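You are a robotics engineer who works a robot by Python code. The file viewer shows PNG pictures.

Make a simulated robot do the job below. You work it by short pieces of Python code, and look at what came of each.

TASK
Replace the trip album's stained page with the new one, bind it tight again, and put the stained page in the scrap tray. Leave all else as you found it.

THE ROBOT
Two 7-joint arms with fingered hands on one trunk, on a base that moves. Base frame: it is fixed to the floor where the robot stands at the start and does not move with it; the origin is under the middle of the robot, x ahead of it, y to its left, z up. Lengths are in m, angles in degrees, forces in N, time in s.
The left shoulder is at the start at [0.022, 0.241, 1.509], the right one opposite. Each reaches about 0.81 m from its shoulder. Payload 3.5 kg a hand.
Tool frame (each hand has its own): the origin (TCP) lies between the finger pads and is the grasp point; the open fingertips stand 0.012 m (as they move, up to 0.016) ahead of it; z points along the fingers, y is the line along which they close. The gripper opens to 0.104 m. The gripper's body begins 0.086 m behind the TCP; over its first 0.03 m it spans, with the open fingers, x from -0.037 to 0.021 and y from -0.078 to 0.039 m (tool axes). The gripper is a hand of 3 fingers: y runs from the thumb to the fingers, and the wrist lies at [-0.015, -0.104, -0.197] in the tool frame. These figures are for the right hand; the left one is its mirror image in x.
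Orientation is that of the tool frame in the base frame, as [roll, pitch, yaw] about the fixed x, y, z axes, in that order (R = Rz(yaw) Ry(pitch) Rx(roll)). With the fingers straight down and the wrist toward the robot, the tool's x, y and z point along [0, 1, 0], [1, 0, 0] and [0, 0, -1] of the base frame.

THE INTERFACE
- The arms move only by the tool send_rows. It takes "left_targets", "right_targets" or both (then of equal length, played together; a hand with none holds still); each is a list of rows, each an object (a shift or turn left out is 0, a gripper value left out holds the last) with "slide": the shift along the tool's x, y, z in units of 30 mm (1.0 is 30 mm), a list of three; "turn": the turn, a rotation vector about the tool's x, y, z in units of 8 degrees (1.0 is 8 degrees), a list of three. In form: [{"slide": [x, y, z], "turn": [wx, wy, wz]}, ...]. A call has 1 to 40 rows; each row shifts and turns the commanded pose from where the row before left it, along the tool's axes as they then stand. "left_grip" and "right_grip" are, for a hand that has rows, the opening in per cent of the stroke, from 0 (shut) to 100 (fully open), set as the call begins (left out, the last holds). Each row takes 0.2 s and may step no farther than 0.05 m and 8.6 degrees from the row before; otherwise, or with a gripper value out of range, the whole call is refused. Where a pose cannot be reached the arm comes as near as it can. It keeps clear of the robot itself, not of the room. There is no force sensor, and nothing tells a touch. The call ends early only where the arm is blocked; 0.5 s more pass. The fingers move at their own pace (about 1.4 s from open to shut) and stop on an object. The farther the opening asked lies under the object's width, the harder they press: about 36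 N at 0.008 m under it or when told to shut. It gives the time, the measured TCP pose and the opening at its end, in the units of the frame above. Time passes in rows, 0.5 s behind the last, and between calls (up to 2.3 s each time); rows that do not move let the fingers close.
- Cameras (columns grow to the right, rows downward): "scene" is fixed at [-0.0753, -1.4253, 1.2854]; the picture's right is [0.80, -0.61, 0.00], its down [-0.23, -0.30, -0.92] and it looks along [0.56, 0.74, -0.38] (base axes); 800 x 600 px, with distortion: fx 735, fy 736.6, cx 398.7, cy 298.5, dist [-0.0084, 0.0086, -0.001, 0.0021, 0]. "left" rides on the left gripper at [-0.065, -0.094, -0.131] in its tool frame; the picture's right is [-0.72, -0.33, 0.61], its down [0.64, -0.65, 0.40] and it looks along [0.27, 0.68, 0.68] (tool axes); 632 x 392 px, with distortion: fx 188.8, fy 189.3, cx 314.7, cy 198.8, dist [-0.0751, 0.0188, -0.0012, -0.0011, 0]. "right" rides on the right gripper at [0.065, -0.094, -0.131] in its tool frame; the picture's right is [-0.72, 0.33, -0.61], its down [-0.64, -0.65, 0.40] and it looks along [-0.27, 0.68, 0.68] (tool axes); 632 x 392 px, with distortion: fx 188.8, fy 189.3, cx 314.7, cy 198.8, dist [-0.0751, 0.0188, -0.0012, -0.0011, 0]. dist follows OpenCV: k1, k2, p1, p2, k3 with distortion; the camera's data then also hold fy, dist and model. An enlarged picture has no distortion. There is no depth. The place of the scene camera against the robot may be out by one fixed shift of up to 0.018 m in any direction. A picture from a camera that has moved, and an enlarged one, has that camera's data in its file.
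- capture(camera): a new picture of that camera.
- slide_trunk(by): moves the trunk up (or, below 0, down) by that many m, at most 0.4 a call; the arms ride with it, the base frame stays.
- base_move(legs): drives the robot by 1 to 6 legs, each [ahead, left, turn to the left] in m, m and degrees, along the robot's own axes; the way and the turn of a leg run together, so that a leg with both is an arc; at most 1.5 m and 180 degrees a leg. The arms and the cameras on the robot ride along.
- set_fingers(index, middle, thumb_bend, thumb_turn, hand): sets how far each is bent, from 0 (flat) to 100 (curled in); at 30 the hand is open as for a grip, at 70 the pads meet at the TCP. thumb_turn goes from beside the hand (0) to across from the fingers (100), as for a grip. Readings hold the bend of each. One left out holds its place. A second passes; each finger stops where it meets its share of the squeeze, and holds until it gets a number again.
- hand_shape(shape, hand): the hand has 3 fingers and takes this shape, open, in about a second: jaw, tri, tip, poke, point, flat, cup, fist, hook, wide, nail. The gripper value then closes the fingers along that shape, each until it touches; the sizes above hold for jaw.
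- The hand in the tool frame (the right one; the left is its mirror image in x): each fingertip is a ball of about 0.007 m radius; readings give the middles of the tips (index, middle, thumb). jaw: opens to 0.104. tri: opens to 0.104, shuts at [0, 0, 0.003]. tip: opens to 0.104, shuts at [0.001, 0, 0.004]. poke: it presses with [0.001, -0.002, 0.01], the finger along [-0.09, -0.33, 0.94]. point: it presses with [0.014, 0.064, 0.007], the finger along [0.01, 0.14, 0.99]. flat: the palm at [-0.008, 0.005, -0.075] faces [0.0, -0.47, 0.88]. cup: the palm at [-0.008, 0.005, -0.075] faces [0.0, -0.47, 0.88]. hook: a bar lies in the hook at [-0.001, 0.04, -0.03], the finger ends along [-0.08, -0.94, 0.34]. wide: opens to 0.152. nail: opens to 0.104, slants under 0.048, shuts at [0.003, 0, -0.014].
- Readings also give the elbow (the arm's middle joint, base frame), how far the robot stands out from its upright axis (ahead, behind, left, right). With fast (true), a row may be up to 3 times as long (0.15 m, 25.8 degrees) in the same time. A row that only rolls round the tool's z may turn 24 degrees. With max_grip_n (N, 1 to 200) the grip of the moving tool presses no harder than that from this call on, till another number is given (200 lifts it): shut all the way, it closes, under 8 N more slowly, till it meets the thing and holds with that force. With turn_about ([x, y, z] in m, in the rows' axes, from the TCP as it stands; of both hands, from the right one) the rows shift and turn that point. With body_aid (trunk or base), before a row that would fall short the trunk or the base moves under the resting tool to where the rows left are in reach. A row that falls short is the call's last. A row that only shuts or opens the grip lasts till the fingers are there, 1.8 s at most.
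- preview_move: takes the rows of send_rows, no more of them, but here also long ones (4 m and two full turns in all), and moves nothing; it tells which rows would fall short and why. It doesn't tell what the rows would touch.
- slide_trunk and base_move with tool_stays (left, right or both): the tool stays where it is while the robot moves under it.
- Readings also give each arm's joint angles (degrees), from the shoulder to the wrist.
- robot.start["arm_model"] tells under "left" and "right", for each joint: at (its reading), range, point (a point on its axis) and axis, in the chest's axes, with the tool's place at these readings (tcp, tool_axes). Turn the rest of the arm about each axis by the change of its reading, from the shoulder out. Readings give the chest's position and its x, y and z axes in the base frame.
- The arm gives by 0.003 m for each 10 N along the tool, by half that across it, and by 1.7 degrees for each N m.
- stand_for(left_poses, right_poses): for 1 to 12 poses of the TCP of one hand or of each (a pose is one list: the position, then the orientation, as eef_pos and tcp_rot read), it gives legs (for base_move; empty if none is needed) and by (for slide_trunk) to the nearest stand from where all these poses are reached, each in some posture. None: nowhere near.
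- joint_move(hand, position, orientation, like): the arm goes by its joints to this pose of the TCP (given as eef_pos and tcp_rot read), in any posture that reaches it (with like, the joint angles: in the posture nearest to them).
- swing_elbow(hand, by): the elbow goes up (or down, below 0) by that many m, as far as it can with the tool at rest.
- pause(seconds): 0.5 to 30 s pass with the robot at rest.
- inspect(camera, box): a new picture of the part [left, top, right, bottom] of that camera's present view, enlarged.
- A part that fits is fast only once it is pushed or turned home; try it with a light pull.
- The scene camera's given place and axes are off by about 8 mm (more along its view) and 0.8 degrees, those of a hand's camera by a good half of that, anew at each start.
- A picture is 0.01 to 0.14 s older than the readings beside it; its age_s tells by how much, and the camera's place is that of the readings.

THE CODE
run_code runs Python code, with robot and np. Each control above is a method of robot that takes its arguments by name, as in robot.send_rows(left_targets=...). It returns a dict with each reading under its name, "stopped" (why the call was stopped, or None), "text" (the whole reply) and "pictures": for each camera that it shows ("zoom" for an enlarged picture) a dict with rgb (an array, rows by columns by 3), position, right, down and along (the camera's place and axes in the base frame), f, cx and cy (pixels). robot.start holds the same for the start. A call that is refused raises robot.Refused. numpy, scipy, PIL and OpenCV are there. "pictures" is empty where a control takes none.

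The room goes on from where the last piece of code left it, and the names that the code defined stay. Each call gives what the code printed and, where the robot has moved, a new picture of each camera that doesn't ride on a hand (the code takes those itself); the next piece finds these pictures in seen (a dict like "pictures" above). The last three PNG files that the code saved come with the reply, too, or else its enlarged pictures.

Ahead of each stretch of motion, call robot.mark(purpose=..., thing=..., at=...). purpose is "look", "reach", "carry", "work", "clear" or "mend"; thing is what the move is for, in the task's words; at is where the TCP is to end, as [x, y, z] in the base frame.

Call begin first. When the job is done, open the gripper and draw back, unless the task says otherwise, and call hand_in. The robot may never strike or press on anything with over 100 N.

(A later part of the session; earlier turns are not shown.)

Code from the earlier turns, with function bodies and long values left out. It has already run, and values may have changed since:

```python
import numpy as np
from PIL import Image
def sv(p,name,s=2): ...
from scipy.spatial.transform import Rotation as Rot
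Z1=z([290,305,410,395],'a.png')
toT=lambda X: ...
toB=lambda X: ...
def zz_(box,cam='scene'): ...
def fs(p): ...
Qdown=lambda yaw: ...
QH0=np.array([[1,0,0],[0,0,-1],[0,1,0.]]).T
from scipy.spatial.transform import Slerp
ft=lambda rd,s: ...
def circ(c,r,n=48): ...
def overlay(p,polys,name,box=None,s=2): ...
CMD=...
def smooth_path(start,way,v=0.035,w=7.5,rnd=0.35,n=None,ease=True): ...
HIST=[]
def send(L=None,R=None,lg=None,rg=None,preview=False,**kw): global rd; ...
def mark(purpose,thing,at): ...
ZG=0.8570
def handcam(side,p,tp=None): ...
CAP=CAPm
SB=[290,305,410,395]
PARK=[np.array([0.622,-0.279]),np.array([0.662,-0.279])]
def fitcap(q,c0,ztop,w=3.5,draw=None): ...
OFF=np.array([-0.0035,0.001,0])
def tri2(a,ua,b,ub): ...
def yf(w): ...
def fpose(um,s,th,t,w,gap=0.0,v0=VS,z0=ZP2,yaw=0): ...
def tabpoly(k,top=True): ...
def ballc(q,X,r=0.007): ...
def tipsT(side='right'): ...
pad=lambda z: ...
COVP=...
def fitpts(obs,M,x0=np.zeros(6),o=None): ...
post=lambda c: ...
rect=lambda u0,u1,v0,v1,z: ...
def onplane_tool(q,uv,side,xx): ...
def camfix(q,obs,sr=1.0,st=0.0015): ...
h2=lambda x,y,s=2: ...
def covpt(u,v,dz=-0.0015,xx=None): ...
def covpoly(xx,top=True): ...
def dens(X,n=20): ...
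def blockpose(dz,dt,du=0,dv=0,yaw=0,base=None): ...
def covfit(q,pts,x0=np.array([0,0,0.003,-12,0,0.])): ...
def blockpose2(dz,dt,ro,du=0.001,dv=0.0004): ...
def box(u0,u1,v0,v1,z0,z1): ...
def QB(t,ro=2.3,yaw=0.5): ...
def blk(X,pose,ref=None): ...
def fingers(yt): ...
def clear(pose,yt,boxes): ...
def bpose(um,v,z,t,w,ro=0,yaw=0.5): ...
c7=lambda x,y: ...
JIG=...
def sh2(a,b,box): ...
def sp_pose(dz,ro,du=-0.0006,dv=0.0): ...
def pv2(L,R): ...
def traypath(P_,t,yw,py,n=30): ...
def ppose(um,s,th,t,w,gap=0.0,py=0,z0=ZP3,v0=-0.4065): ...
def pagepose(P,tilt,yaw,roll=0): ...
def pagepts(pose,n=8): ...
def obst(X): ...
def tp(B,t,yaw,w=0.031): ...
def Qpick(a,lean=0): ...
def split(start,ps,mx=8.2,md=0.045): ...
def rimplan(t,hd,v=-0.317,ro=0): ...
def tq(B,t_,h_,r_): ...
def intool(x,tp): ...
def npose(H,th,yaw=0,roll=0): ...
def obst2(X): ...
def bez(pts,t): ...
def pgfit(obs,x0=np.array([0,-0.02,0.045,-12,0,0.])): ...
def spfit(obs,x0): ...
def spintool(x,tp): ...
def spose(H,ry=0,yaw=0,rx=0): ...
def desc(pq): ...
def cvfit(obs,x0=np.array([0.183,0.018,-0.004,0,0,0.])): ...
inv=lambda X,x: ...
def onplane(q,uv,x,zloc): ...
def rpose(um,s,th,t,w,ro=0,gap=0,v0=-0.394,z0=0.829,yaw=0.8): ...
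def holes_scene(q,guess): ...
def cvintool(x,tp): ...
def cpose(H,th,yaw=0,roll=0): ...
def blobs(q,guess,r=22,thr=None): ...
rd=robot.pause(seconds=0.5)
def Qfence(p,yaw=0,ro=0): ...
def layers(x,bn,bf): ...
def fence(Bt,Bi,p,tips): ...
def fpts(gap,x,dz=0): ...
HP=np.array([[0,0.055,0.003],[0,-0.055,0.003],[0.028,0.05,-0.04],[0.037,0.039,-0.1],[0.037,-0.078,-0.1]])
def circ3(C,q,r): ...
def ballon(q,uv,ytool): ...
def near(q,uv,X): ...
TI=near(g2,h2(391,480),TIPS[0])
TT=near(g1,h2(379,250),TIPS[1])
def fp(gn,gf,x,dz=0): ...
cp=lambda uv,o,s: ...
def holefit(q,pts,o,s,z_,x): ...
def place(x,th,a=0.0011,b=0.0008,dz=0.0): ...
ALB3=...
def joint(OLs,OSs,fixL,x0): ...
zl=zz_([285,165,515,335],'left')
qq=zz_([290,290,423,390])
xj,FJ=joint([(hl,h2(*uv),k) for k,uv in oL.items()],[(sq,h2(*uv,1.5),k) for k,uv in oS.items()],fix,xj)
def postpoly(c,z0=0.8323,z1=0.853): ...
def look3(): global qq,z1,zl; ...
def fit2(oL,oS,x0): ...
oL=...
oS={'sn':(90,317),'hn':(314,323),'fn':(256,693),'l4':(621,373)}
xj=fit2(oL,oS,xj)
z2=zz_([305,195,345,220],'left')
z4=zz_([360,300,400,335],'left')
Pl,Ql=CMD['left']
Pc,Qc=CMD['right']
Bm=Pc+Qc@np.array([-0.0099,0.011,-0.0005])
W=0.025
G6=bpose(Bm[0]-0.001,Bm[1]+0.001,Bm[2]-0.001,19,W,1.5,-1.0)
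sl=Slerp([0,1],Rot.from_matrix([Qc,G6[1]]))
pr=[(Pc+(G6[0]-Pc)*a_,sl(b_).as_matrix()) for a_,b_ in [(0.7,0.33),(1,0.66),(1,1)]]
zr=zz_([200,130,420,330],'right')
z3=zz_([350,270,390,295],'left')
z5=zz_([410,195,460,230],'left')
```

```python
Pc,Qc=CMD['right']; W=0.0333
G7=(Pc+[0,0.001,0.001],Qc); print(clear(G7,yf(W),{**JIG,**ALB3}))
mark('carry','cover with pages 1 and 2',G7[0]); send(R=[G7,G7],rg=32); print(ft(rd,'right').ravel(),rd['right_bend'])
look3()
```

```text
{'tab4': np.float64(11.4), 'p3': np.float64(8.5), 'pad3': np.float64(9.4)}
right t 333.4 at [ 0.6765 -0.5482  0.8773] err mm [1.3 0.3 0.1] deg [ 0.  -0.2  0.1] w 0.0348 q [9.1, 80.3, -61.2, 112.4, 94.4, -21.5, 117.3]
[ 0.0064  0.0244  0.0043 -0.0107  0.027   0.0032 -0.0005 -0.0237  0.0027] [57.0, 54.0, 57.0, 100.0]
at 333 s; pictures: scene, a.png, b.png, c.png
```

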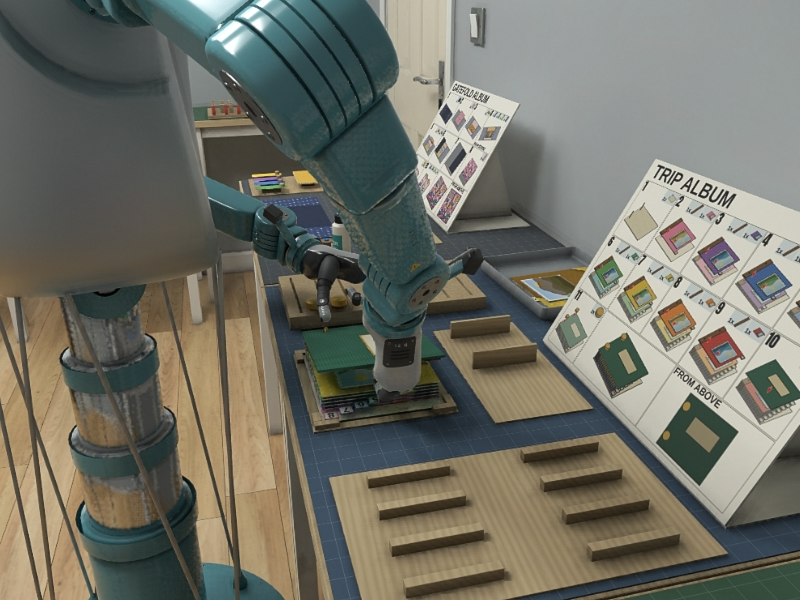

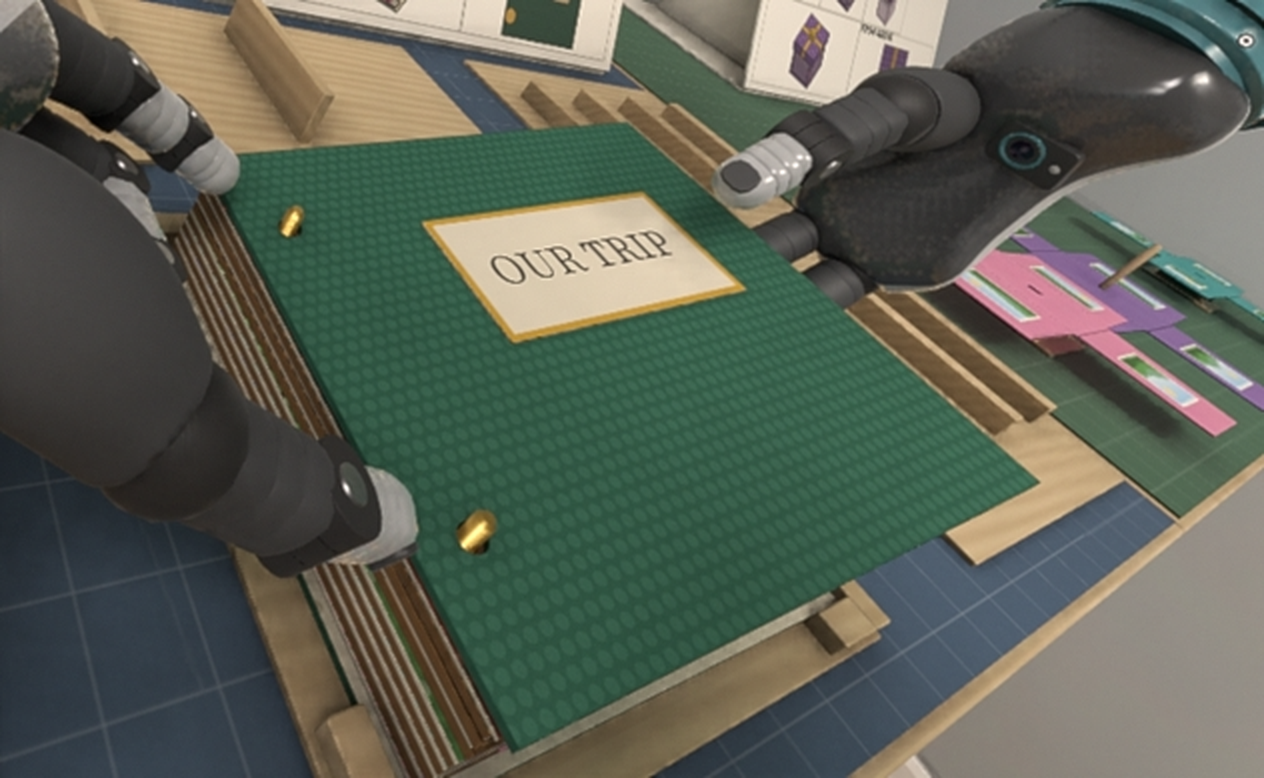

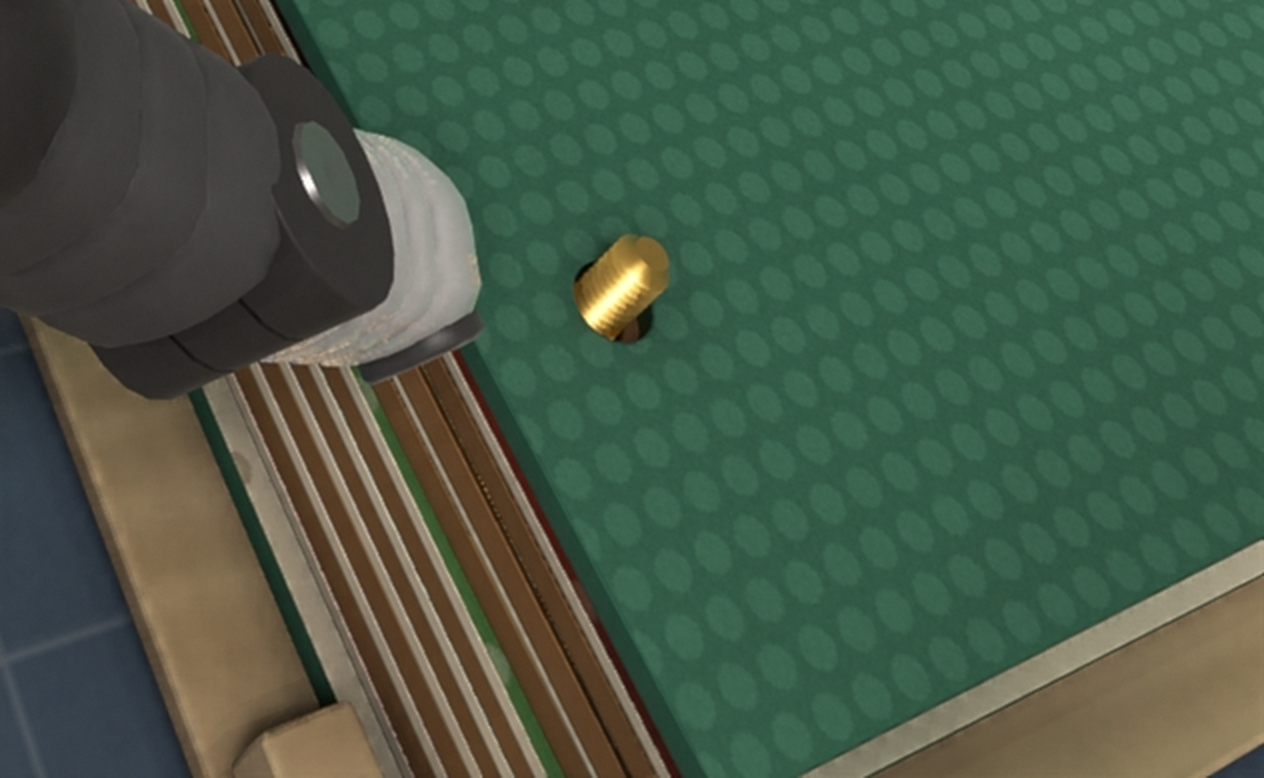

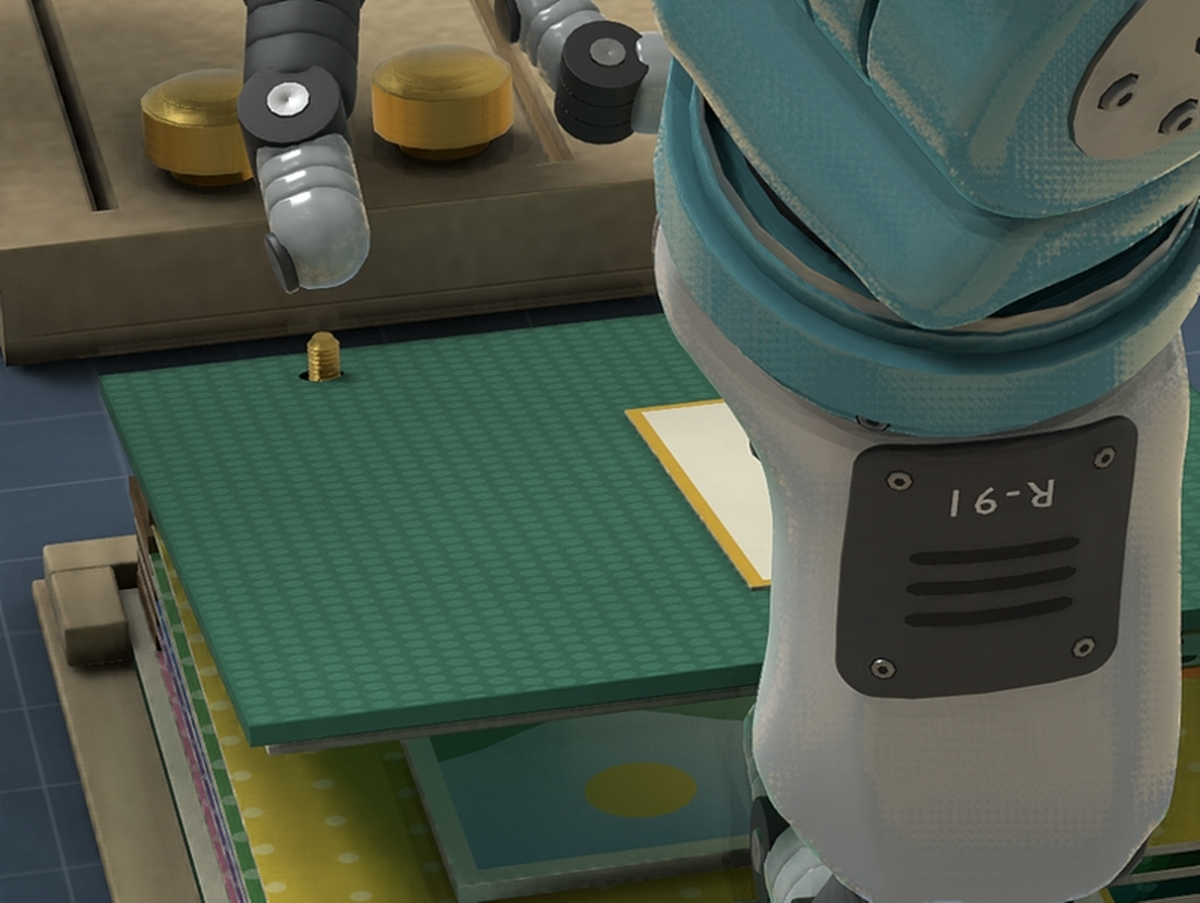

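```python
Pc,Qc=CMD['right']; W=0.038; print(Pc+Qc@np.array([-0.011,0.027,0.003]))
ks=[bpose(0.6615,-0.563,0.8465,27,W,1,-0.5),bpose(0.6595,-0.573,0.8415,34,W,0,0),bpose(0.659,-0.586,0.8375,37,W,0,0),bpose(0.659,-0.598,0.8355,38,W,0,0),bpose(0.659,-0.618,0.8365,39,W,0,0)]
pr=smooth_path(CMD['right'],ks,v=0.008,w=2.8,rnd=0.3)
ALB3['t4']=(0.665,0.684,-0.582,-0.56,0.8236,0.8248)
for p_ in pr: print(p_[0].round(4),(p_[0]+p_[1]@np.array([-0.011,yf(W),0.004])).round(4),{k:float(v) for k,v in clear(p_,yf(W),{**ALB3,'t5':JIG['tab5'],'back':JIG['back']}).items()})
WAIT=(np.array([0.575,-0.135,0.93]),Qdown(-45))
Pl,Ql=CMD['left']; sl=Slerp([0,1],Rot.from_matrix([Ql,WAIT[1]]))
N=16; wt=np.ones(N); wt[0]=wt[-1]=.35; wt[1]=wt[-2]=.75; ts=np.minimum(np.cumsum(wt)/wt.sum(),1)
pl=[(bez([Pl,Pl+[0,0.04,0.05],WAIT[0]+[0.03,-0.1,0.0],WAIT[0]],t_),sl(t_).as_matrix()) for t_ in ts]
pl=split(CMD['left'],pl)
for p_ in pl: X_=p_[0]+HP@p_[1].T; print(p_[0].round(3),X_[:,2].min().round(3))
print(len(pr),len(pl),pv2(pl,pr))
```

```text
[ 0.6634 -0.5541  0.851 ]
[ 0.6749 -0.5494  0.8764] [ 0.6632 -0.5544  0.8508] {'t3': 11.7, 'p3': 6.6, 'pad3': 8.4, 't4': 9.9}
[ 0.6743 -0.5512  0.8747] [ 0.6626 -0.5572  0.8494] {'t3': 11.1, 'p3': 7.0, 'pad3': 8.8, 't4': 9.8}
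[ 0.6736 -0.5534  0.8728] [ 0.662  -0.5605  0.8477] {'t3': 10.5, 'p3': 7.6, 'pad3': 8.9, 't4': 9.1}
[ 0.6728 -0.5556  0.8707] [ 0.6613 -0.564   0.846 ] {'t3': 9.9, 'p3': 7.8, 'pad3': 8.8, 't4': 8.3}
[ 0.6719 -0.5581  0.8685] [ 0.6606 -0.5676  0.8441] {'t3': 9.3, 'p3': 7.6, 'pad3': 9.6, 't4': 7.5, 't5': 11.2}
[ 0.6709 -0.5606  0.8663] [ 0.6598 -0.5713  0.8423] {'t3': 8.8, 'p3': 7.1, 'pad3': 11.3, 't4': 7.7, 't5': 11.1}
[ 0.6703 -0.5656  0.8638] [ 0.6593 -0.5773  0.8402] {'t3': 7.6, 'p3': 8.6, 't4': 7.8, 't5': 11.1}
[ 0.6701 -0.5727  0.8611] [ 0.6591 -0.585   0.8379] {'t3': 6.5, 't4': 6.4, 't5': 10.7}
[ 0.67   -0.58    0.8594] [ 0.659  -0.5927  0.8364] {'t3': 9.2, 't4': 8.7}
[ 0.67   -0.5874  0.8586] [ 0.659  -0.6003  0.8356] {}
[ 0.67   -0.595   0.8588] [ 0.659 -0.608  0.836] {}
[ 0.67   -0.6014  0.8591] [ 0.659  -0.6145  0.8363] {}
[ 0.67   -0.6047  0.8592] [ 0.659  -0.618   0.8365] {}
[ 0.673 -0.383  0.861] 0.856
[ 0.672 -0.375  0.869] 0.865
[ 0.669 -0.364  0.878] 0.873
[ 0.664 -0.35   0.887] 0.88
[ 0.658 -0.336  0.894] 0.887
[ 0.651 -0.319  0.901] 0.893
[ 0.644 -0.302  0.907] 0.898
[ 0.635 -0.283  0.913] 0.904
[ 0.626 -0.263  0.917] 0.908
[ 0.617 -0.243  0.921] 0.913
[ 0.608 -0.222  0.924] 0.916
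[ 0.599 -0.201  0.927] 0.92
[ 0.59  -0.18   0.929] 0.922
[ 0.583 -0.158  0.93 ] 0.925
[ 0.577 -0.142  0.93 ] 0.926
[ 0.575 -0.135  0.93 ] 0.927
13 16 every row is in reach
at 333 s; pictures: scene
```

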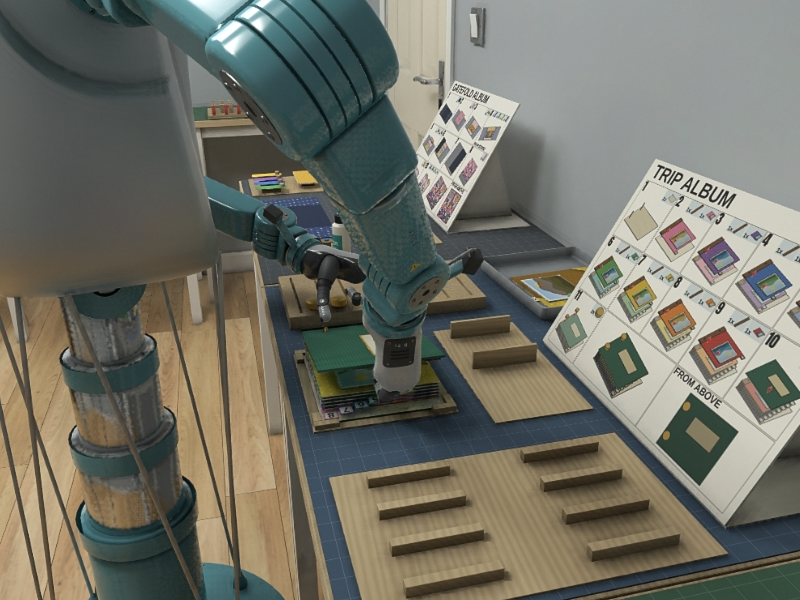

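```python
import inspect as _i
mark('clear','cover with pages 1 and 2',pr[-1][0]); send(L=pl,R=pr)
print(OFF,CAP,PARK,ZG,SB)
zA=zz_([290,290,490,440],'scene'); sv(zA,'a.png',1)
```

```text
left t 337.0 at [ 0.5763 -0.1354  0.931 ] err mm [ 1.3 -0.4  1. ] deg [ 0.1 -0.2 -0.4] w 0.0806 q [43.5, 61.2, -76.6, 128.2, 49.4, -43.5, 4.9]
right t 337.0 at [ 0.6697 -0.6048  0.8593] err mm [-0.3 -0.   0.1] deg [ 0.1 -0.1 -0.1] w 0.0333 q [9.8, 83.6, -61.0, 118.6, 59.4, -36.4, 149.9]
[-0.0035  0.001   0.    ] [array([ 0.6228, -0.4155]), array([ 0.712 , -0.4165])] [array([ 0.622, -0.279]), array([ 0.662, -0.279])] 0.857 [290, 305, 410, 395]
at 337 s; pictures: scene, a.png
```

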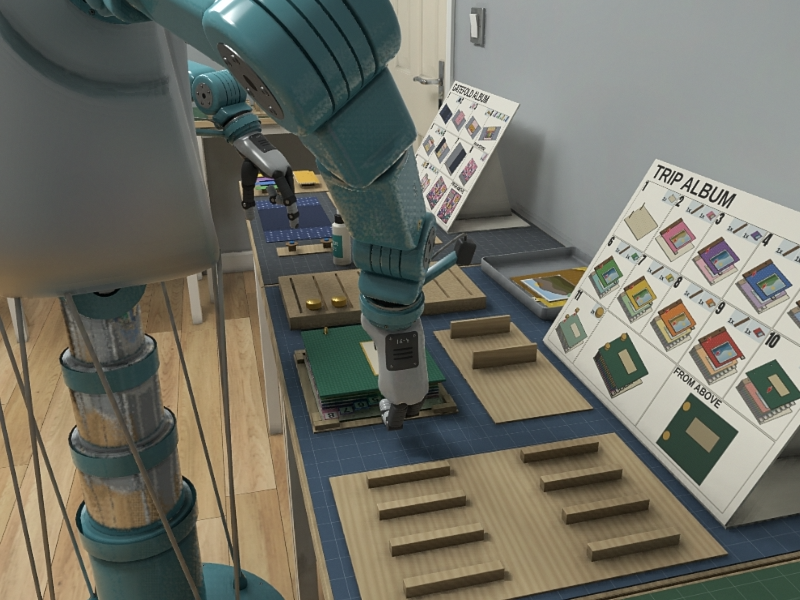

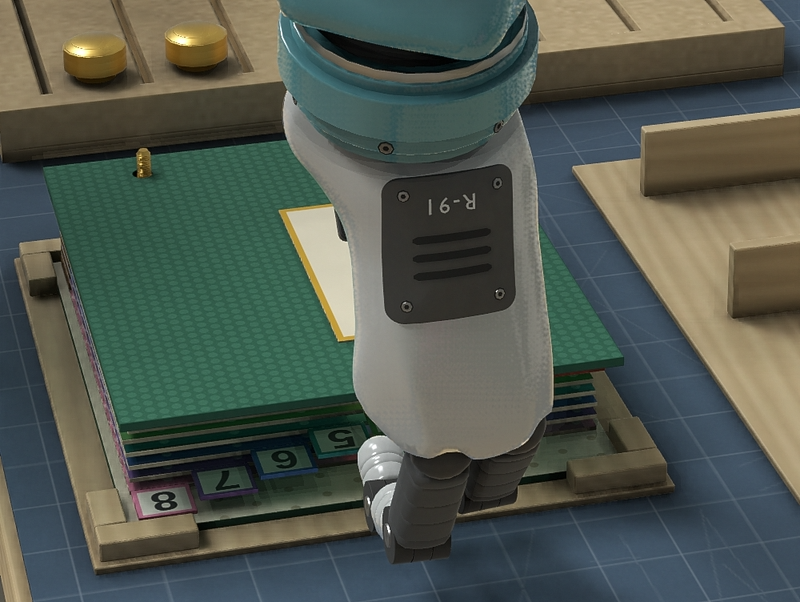

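```python
zl=zz_([290,20,430,140],'left'); sv(zl,'b.png',1.3)
cr=robot.capture(camera='right')['pictures']['right']; sv(cr,'c.png',2)
zs=zz_([290,290,423,390],'scene'); sv(zs,'a.png',1.3)
print(COVP)
```

```text
{'sn': (0.589, -0.403, 0.8439), 'sf': (0.745, -0.403, 0.8439), 'fn': (0.589, -0.585, 0.8439), 'ff': (0.745, -0.585, 0.8439), 'l1': (0.6621, -0.5533, 0.8442), 'l2': (0.7073, -0.5533, 0.8442), 'l3': (0.7072, -0.4579, 0.8442), 'l4': (0.662, -0.4579, 0.8442), 'hn': (0.622, -0.417, 0.8439), 'hf': (0.712, -0.417, 0.8439)}
at 337 s; pictures: b.png, c.png, a.png
```

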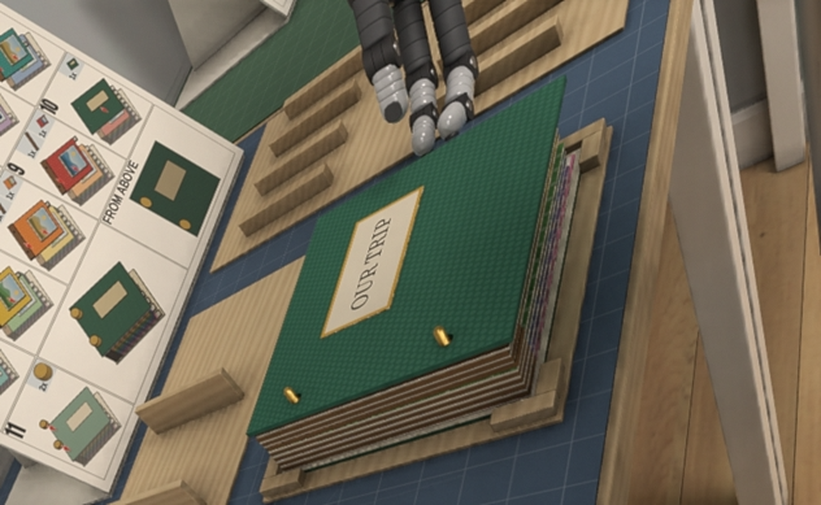

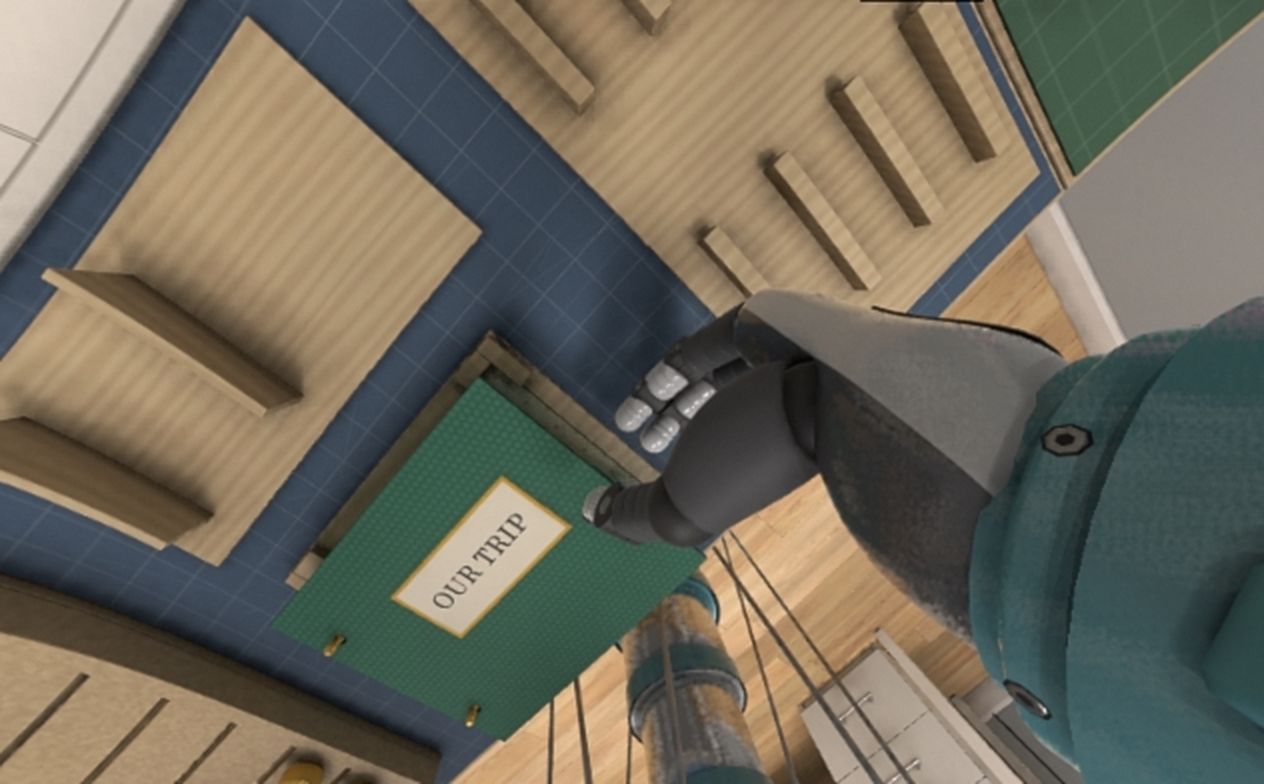

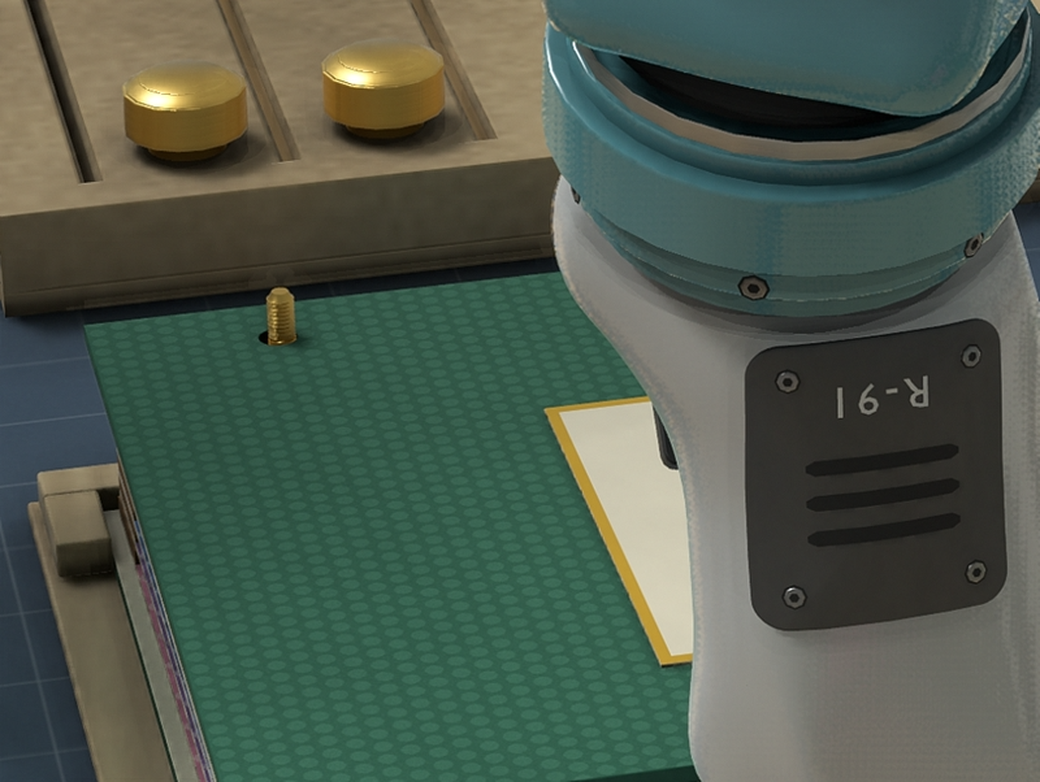

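```python
zl2=zz_([328,85,400,139],'left'); sv(zl2,'b.png',1.6)
zs2=zz_(SB,'scene')
im=np.concatenate([Z1['rgb'],zs2['rgb']],1); Image.fromarray(im).save('a.png'); print(im.shape)
zs3=zz_([300,370,400,440],'scene'); sv(zs3,'c.png',1.4)
```

```text
(602, 1600, 3)
at 337 s; pictures: b.png, a.png, c.png
```

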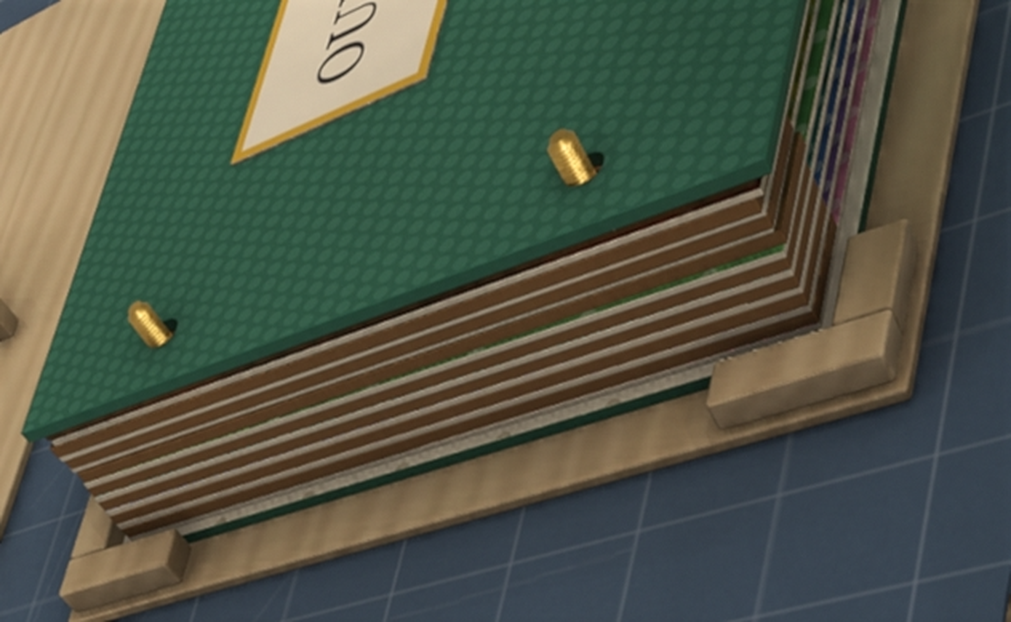

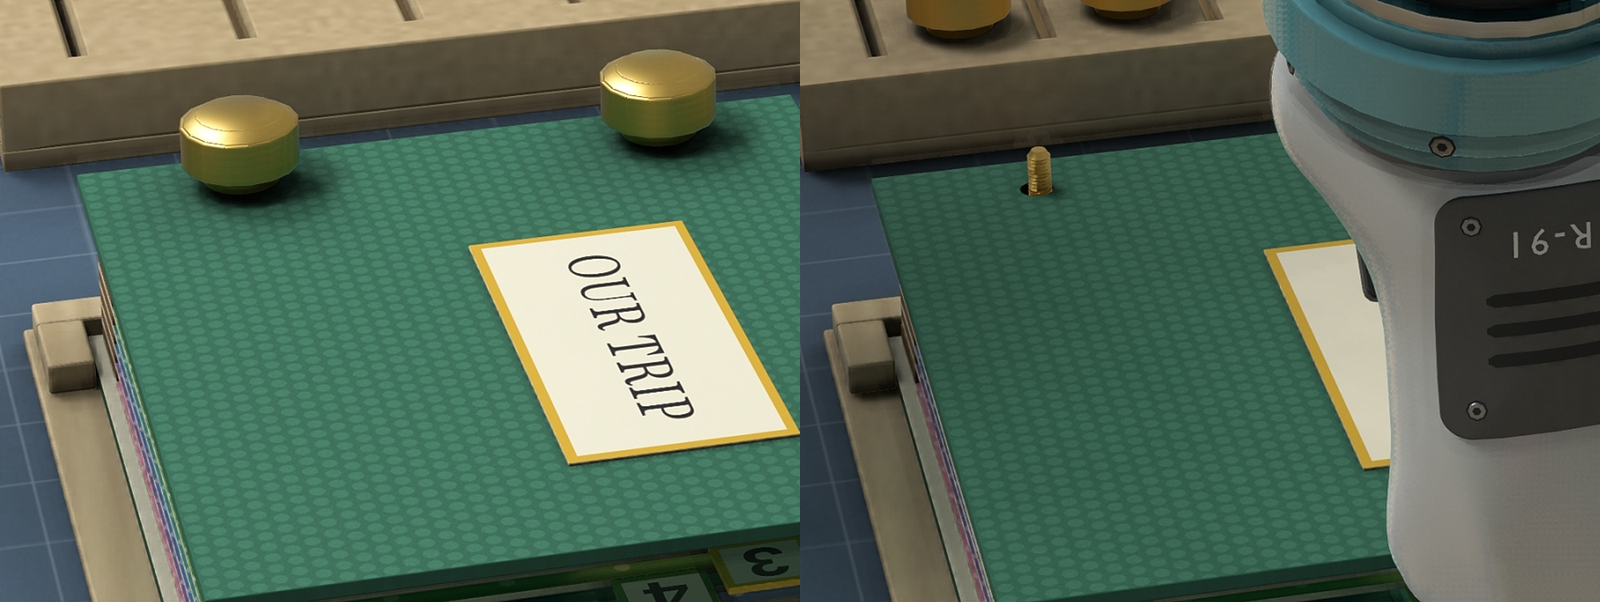

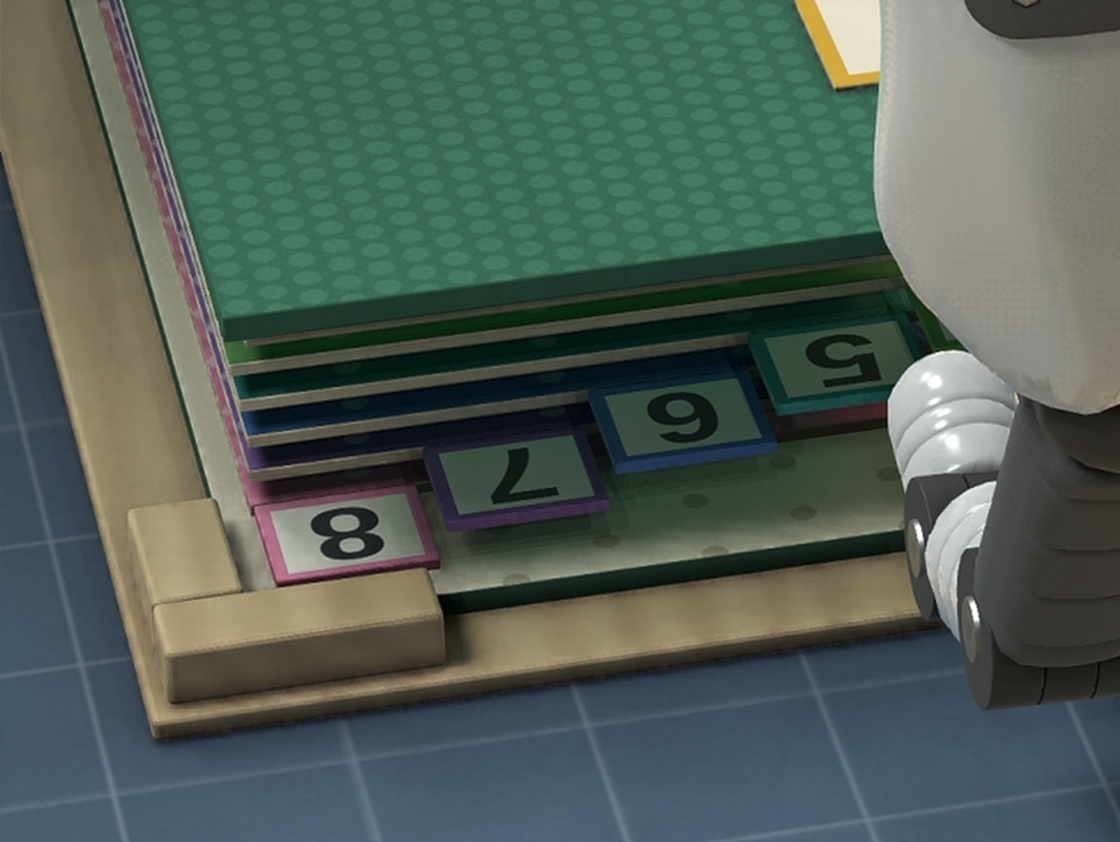

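```python
zc=fs(zz_([290,280,370,340],'scene'))
PK=[]
for i in (0,1):
    c,n_,e=fitcap(zc,PARK[i]+[-.001,-.003],0.8336); PK.append(c); print('park',i,c,n_,e)
overlay(zc,[circ([*c,0.8336],.0125) for c in PK]+[circ([*c,0.825],.0125) for c in PK],'a.png',s=1.3)
for i in (0,1):
    print('Z1',i,fitcap(fs(Z1),CAP[i]+[-.001,-.003],0.8573))
print(CMD['right'][0], Rot.from_matrix(CMD['right'][1]).as_euler('xyz',degrees=True), rd['right_joint angles'])
print([ (j.get('range')) for j in robot.start['arm_model']['right']['joints']] if 'joints' in robot.start['arm_model']['right'] else robot.start['arm_model']['right'])
```

```text
park 0 [ 0.623  -0.2779] 11 0.24
park 1 [ 0.6636 -0.2771] 13 0.26
Z1 0 (array([ 0.6221, -0.415 ]), 20, np.float64(0.12))
Z1 1 (array([ 0.7123, -0.4149]), 21, np.float64(0.17))
[ 0.67   -0.6047  0.8592] [-129.    0.    0.] [9.8, 83.6, -61.0, 118.6, 59.4, -36.4, 149.9]
{'at': [-42.94, 26.04, 47.02, 87.25, 80.98, -51.38, -60.14], 'range': [[-66.0, 170.0], [-23.0, 147.0], [-147.0, 147.0], [2.0, 144.0], [-164.0, 164.0], [-115.0, 115.0], [-172.0, 172.0]], 'point': [[0.02, -0.1735, 0.0], [0.02, -0.2405, 0.0], [-0.0354, -0.2802, -0.0595], [-0.144, -0.3918, -0.205], [-0.1013, -0.4639, -0.2468], [0.0289, -0.5921, -0.2961], [0.0622, -0.5921, -0.3399]], 'axis': [[0.0, -1.0, 0.0], [-0.7321, 0.0, 0.6812], [-0.6121, -0.439, -0.6578], [-0.3316, -0.6126, 0.7174], [0.6877, -0.6776, -0.2607], [-0.6898, -0.498, -0.5255], [0.606, -0.0001, -0.7955]], 'slides': [False, False, False, False, False, False, False], 'tcp': [0.1344, -0.577, -0.4928], 'tool_axes': [[-0.0001, 1.0, -0.0001], [1.0, 0.0001, 0.0052], [0.0052, -0.0001, -1.0]]}
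at 337 s; pictures: a.png
```

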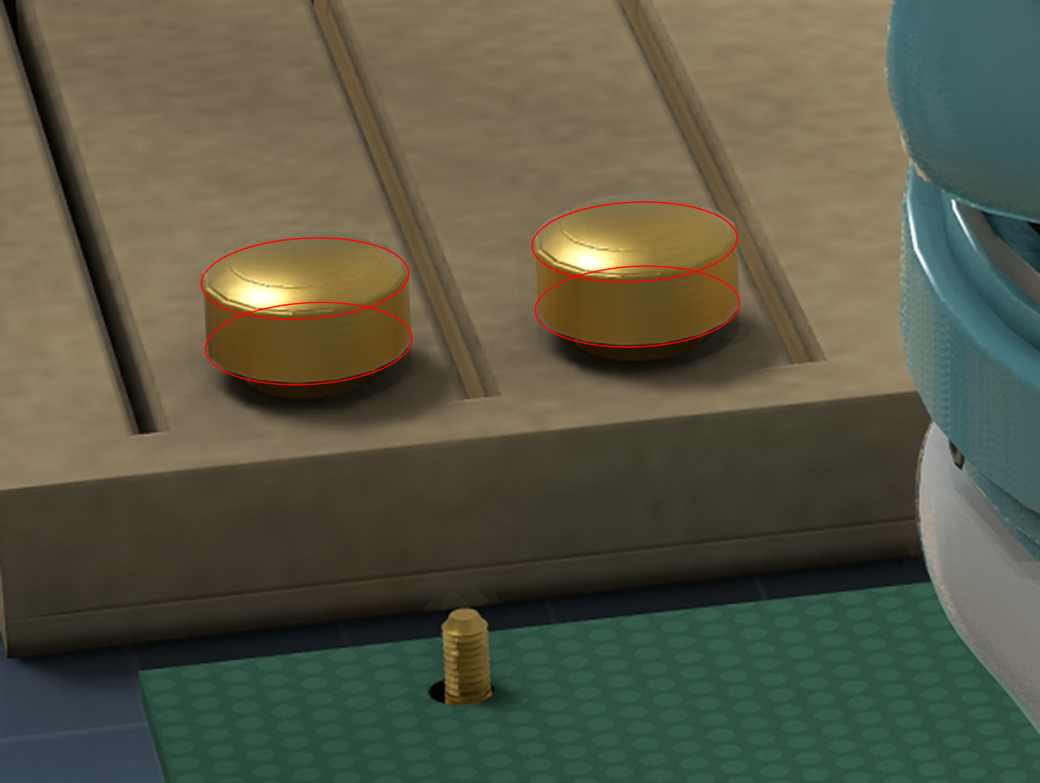

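```python
for k,(c,r) in enumerate(HIST[:75]):
    P_,Q_=c['right']
    yaw_=np.degrees(np.arctan2(Q_[1,1],Q_[0,1]))
    print(k,r['clock'],P_.round(4),'yaw %.0f'%yaw_,'zz %.2f'%Q_[2,2],'w',r['right_width'],r['right_joint angles'],'| L',c['left'][0].round(3),r['left_width'])
```

```text
| L [ 0.621 -0.417  0.856] 0.0142
18 38.6 [ 0.667 -0.492  0.846] yaw 90 zz -0.88 w 0.0 [-12.8, 51.8, -21.6, 97.7, 123.0, -44.6, -103.3] | L [ 0.621 -0.417  0.866] 0.0143
19 41.3 [ 0.667 -0.492  0.846] yaw 90 zz -0.88 w 0.0 [-12.6, 51.4, -21.7, 97.2, 123.0, -44.7, -103.5] | L [ 0.622 -0.417  0.858] 0.0141
20 43.0 [ 0.667 -0.492  0.846] yaw 90 zz -0.88 w 0.0 [-12.7, 51.5, -21.7, 97.4, 123.0, -44.6, -103.4] | L [ 0.622 -0.417  0.862] 0.0147
21 46.4 [ 0.667 -0.492  0.85 ] yaw 90 zz -0.88 w 0.0 [-12.6, 51.6, -21.8, 97.6, 122.7, -44.4, -103.0] | L [ 0.711 -0.416  0.868] 0.0343
22 47.5 [ 0.667 -0.492  0.85 ] yaw 90 zz -0.88 w 0.0 [-12.6, 51.6, -21.8, 97.7, 122.7, -44.4, -103.0] | L [ 0.712 -0.416  0.857] 0.0252
23 48.9 [ 0.667 -0.492  0.85 ] yaw 90 zz -0.88 w 0.0 [-12.7, 51.7, -21.8, 97.6, 122.7, -44.4, -103.0] | L [ 0.712 -0.416  0.857] 0.0125
24 50.5 [ 0.667 -0.492  0.85 ] yaw 90 zz -0.88 w 0.0 [-12.6, 51.6, -21.8, 97.5, 122.7, -44.4, -103.1] | L [ 0.712 -0.417  0.857] 0.014
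25 53.7 [ 0.667 -0.492  0.884] yaw 90 zz -0.88 w 0.0 [-15.0, 57.0, -20.1, 105.1, 123.7, -41.1, -98.5] | L [ 0.625 -0.267  0.915] 0.035
26 56.5 [ 0.6213 -0.415   0.888 ] yaw 30 zz -1.00 w 0.0342 [-26.7, 8.7, -22.6, 135.3, -11.6, -68.5, 12.1] | L [ 0.575 -0.135  0.93 ] 0.035
27 57.8 [ 0.6213 -0.415   0.857 ] yaw 30 zz -1.00 w 0.0302 [-25.9, 11.6, -24.3, 129.1, -12.5, -62.7, 17.0] | L [ 0.575 -0.135  0.93 ] 0.035
28 59.2 [ 0.6213 -0.415   0.857 ] yaw 30 zz -1.00 w 0.0188 [-26.0, 11.7, -24.3, 129.0, -12.3, -62.5, 17.0] | L [ 0.575 -0.135  0.93 ] 0.035
29 62.3 [ 0.6243 -0.4151  0.8579] yaw -116 zz -1.00 w 0.0181 [60.8, 17.7, -102.0, 93.5, 79.5, -101.9, -141.5] | L [ 0.575 -0.135  0.93 ] 0.035
30 63.3 [ 0.6243 -0.4151  0.8604] yaw -116 zz -1.00 w 0.0168 [63.4, 17.1, -105.3, 93.8, 82.0, -99.4, -140.9] | L [ 0.575 -0.135  0.93 ] 0.035
31 66.8 [ 0.621  -0.4142  0.8574] yaw 27 zz -1.00 w 0.0318 [-7.2, 34.0, -49.0, 129.0, -15.3, -72.1, 52.4] | L [ 0.575 -0.135  0.93 ] 0.035
32 68.2 [ 0.621  -0.4142  0.8574] yaw 27 zz -1.00 w 0.0204 [-7.4, 33.9, -49.1, 129.0, -15.4, -72.1, 52.4] | L [ 0.575 -0.135  0.93 ] 0.035
33 71.3 [ 0.6249 -0.4148  0.8579] yaw -97 zz -1.00 w 0.0194 [67.9, 12.7, -113.7, 97.0, 78.4, -99.2, -150.6] | L [ 0.575 -0.135  0.93 ] 0.035
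34 72.0 [ 0.6249 -0.4148  0.8599] yaw -97 zz -1.00 w 0.0194 [67.9, 12.6, -113.7, 97.1, 78.4, -99.4, -150.4] | L [ 0.575 -0.135  0.93 ] 0.035
35 75.0 [ 0.621  -0.4142  0.8579] yaw 27 zz -1.00 w 0.0316 [-3.3, 36.6, -53.5, 129.2, -14.8, -73.3, 57.0] | L [ 0.575 -0.135  0.93 ] 0.035
36 76.3 [ 0.621  -0.4142  0.8579] yaw 27 zz -1.00 w 0.0197 [-3.4, 36.5, -53.7, 129.1, -15.0, -73.3, 56.9] | L [ 0.575 -0.135  0.93 ] 0.035
37 79.5 [ 0.6249 -0.4148  0.8605] yaw -97 zz -1.00 w 0.0176 [67.2, 13.3, -112.7, 97.4, 77.7, -99.9, -150.6] | L [ 0.575 -0.135  0.93 ] 0.035
38 82.7 [ 0.6206 -0.4135  0.8583] yaw 27 zz -1.00 w 0.0317 [-4.7, 35.5, -52.0, 128.9, -15.0, -72.8, 55.3] | L [ 0.575 -0.135  0.93 ] 0.035
39 83.9 [ 0.6206 -0.4135  0.8583] yaw 27 zz -1.00 w 0.0173 [-4.7, 35.4, -52.2, 128.8, -15.2, -72.8, 55.2] | L [ 0.575 -0.135  0.93 ] 0.035
40 87.0 [ 0.6257 -0.4148  0.8609] yaw -97 zz -1.00 w 0.0169 [67.1, 13.2, -112.7, 97.1, 77.6, -100.2, -150.7] | L [ 0.575 -0.135  0.93 ] 0.035
41 88.2 [ 0.6257 -0.4148  0.8639] yaw -97 zz -1.00 w 0.0169 [67.2, 13.1, -112.6, 97.2, 77.7, -100.4, -150.6] | L [ 0.575 -0.135  0.93 ] 0.035
42 91.3 [ 0.6206 -0.4135  0.8591] yaw 27 zz -1.00 w 0.0313 [-5.2, 35.6, -51.4, 129.2, -14.9, -72.5, 54.8] | L [ 0.575 -0.135  0.93 ] 0.035
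43 92.7 [ 0.6206 -0.4135  0.8591] yaw 27 zz -1.00 w 0.0179 [-5.2, 35.5, -51.6, 129.1, -15.1, -72.6, 54.6] | L [ 0.575 -0.135  0.93 ] 0.035
44 95.9 [ 0.6257 -0.4148  0.8617] yaw -97 zz -1.00 w 0.0166 [67.6, 13.2, -113.2, 97.3, 78.1, -99.3, -150.7] | L [ 0.575 -0.135  0.93 ] 0.035
45 99.1 [ 0.6206 -0.4135  0.8596] yaw 27 zz -1.00 w 0.0316 [-3.3, 36.6, -53.6, 129.2, -14.7, -73.0, 57.1] | L [ 0.575 -0.135  0.93 ] 0.035
46 100.4 [ 0.6206 -0.4135  0.8596] yaw 27 zz -1.00 w 0.017 [-3.4, 36.5, -53.8, 129.2, -15.0, -73.1, 56.9] | L [ 0.575 -0.135  0.93 ] 0.035
47 103.6 [ 0.6257 -0.4148  0.8623] yaw -97 zz -1.00 w 0.0179 [67.3, 13.5, -112.6, 97.6, 77.6, -100.1, -150.9] | L [ 0.575 -0.135  0.93 ] 0.035
48 106.8 [ 0.6209 -0.414   0.8602] yaw 27 zz -1.00 w 0.0318 [-4.7, 35.9, -52.0, 129.2, -14.7, -72.8, 55.3] | L [ 0.575 -0.135  0.93 ] 0.035
49 108.6 [ 0.6209 -0.414   0.8602] yaw 27 zz -1.00 w 0.0181 [-4.6, 35.9, -52.1, 129.1, -14.8, -72.8, 55.1] | L [ 0.575 -0.135  0.93 ] 0.035
50 111.7 [ 0.6251 -0.4148  0.8623] yaw -97 zz -1.00 w 0.018 [67.2, 13.6, -112.3, 98.0, 77.6, -100.4, -150.6] | L [ 0.575 -0.135  0.93 ] 0.035
51 113.4 [ 0.6251 -0.4148  0.8803] yaw -97 zz -1.00 w 0.0177 [71.4, 13.4, -114.0, 101.1, 81.5, -99.3, -148.7] | L [ 0.575 -0.135  0.93 ] 0.035
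52 117.1 [ 0.6185 -0.28    0.8337] yaw 90 zz -1.00 w 0.017 [39.8, 29.5, -84.4, 104.1, 35.8, -44.4, 7.0] | L [ 0.575 -0.135  0.93 ] 0.035
53 121.4 [ 0.7139 -0.4134  0.884 ] yaw -52 zz -1.00 w 0.0331 [7.6, 0.0, -35.4, 105.1, -36.8, -114.9, 91.4] | L [ 0.575 -0.135  0.93 ] 0.035
54 122.6 [ 0.7128 -0.4144  0.857 ] yaw -48 zz -1.00 w 0.0331 [5.3, 1.7, -35.9, 102.9, -35.6, -109.1, 92.3] | L [ 0.575 -0.135  0.93 ] 0.035
55 127.3 [ 0.7141 -0.4159  0.8577] yaw -100 zz -1.00 w 0.0195 [69.0, 15.5, -108.5, 82.3, 77.2, -99.5, -166.6] | L [ 0.575 -0.135  0.93 ] 0.035
56 132.0 [ 0.7128 -0.4144  0.8577] yaw -48 zz -1.00 w 0.032 [5.0, 1.6, -35.4, 103.0, -35.7, -108.4, 91.9] | L [ 0.575 -0.135  0.93 ] 0.035
57 136.9 [ 0.7141 -0.4159  0.8592] yaw -100 zz -1.00 w 0.0167 [68.6, 15.6, -108.0, 82.6, 76.4, -100.3, -166.3] | L [ 0.575 -0.135  0.93 ] 0.035
58 141.4 [ 0.7128 -0.4144  0.8592] yaw -48 zz -1.00 w 0.0303 [5.3, 1.7, -35.7, 102.9, -35.3, -108.8, 92.3] | L [ 0.575 -0.135  0.93 ] 0.035
59 146.0 [ 0.7141 -0.4159  0.8599] yaw -100 zz -1.00 w 0.0182 [68.4, 15.6, -107.5, 82.3, 76.1, -100.4, -166.9] | L [ 0.575 -0.135  0.93 ] 0.035
60 150.7 [ 0.7128 -0.4144  0.8599] yaw -48 zz -1.00 w 0.0316 [4.6, 0.4, -34.3, 102.9, -36.9, -107.8, 90.7] | L [ 0.575 -0.135  0.93 ] 0.035
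61 155.3 [ 0.7141 -0.4159  0.8606] yaw -100 zz -1.00 w 0.0182 [70.2, 15.4, -110.0, 82.7, 78.2, -98.5, -166.4] | L [ 0.575 -0.135  0.93 ] 0.035
62 160.0 [ 0.7128 -0.4144  0.8606] yaw -48 zz -1.00 w 0.0322 [7.0, 3.9, -37.9, 103.2, -32.2, -110.4, 94.4] | L [ 0.575 -0.135  0.93 ] 0.035
63 164.6 [ 0.7141 -0.4158  0.8614] yaw -97 zz -1.00 w 0.0169 [70.7, 15.0, -111.0, 84.1, 77.3, -98.8, -167.4] | L [ 0.575 -0.135  0.93 ] 0.035
64 165.5 [ 0.7141 -0.4158  0.8659] yaw -97 zz -1.00 w 0.0165 [71.0, 15.3, -110.7, 84.9, 77.6, -99.2, -166.9] | L [ 0.575 -0.135  0.93 ] 0.035
65 169.9 [ 0.6585 -0.28    0.8333] yaw 90 zz -1.00 w 0.018 [46.1, 29.9, -87.6, 98.3, 43.7, -39.0, 3.1] | L [ 0.575 -0.135  0.93 ] 0.035
66 177.1 [ 0.727  -0.5977  0.8422] yaw -90 zz -0.50 w 0.0293 [-19.0, 47.6, 0.3, 101.2, 67.5, -66.8, 109.8] | L [ 0.575 -0.135  0.93 ] 0.035
67 179.6 [ 0.727  -0.5672  0.8646] yaw -90 zz -0.37 w 0.0251 [-18.7, 45.6, 1.8, 102.6, 73.5, -66.5, 107.3] | L [ 0.575 -0.135  0.93 ] 0.035
68 181.8 [ 0.671  -0.5426  0.8665] yaw -90 zz -0.21 w 0.0169 [-29.0, 41.1, 5.0, 106.5, 80.6, -60.4, 98.9] | L [ 0.575 -0.135  0.93 ] 0.035
69 185.3 [ 0.6717 -0.543   0.8679] yaw -90 zz -0.21 w 0.0171 [-29.4, 41.1, 5.3, 106.9, 80.8, -60.4, 99.0] | L [ 0.595 -0.41   0.862] 0.0633
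70 186.5 [ 0.6715 -0.5429  0.8681] yaw -90 zz -0.21 w 0.017 [-29.3, 41.1, 5.2, 106.8, 80.8, -60.5, 98.9] | L [ 0.603 -0.417  0.858] 0.0637
71 187.6 [ 0.6715 -0.5429  0.8666] yaw -90 zz -0.21 w 0.0102 [-29.3, 40.9, 5.0, 106.4, 80.8, -60.4, 98.6] | L [ 0.601 -0.415  0.86 ] 0.0955
72 189.2 [ 0.6722 -0.5428  0.8753] yaw -89 zz -0.18 w 0.0092 [-29.4, 41.1, 6.0, 106.2, 83.3, -61.2, 97.4] | L [ 0.601 -0.416  0.86 ] 0.0955
73 191.2 [ 0.6727 -0.5431  0.8959] yaw -118 zz -0.15 w 0.0093 [-29.6, 43.0, 7.9, 108.0, 87.3, -64.7, 101.6] | L [ 0.601 -0.416  0.86 ] 0.0955
74 195.3 [ 0.861  -0.5215  0.893 ] yaw -119 zz -0.07 w 0.0093 [18.4, 37.3, -9.2, 62.1, 89.6, -77.5, 87.8] | L [ 0.601 -0.416  0.86 ] 0.0955
at 337 s; pictures: none, as the robot has not moved
```

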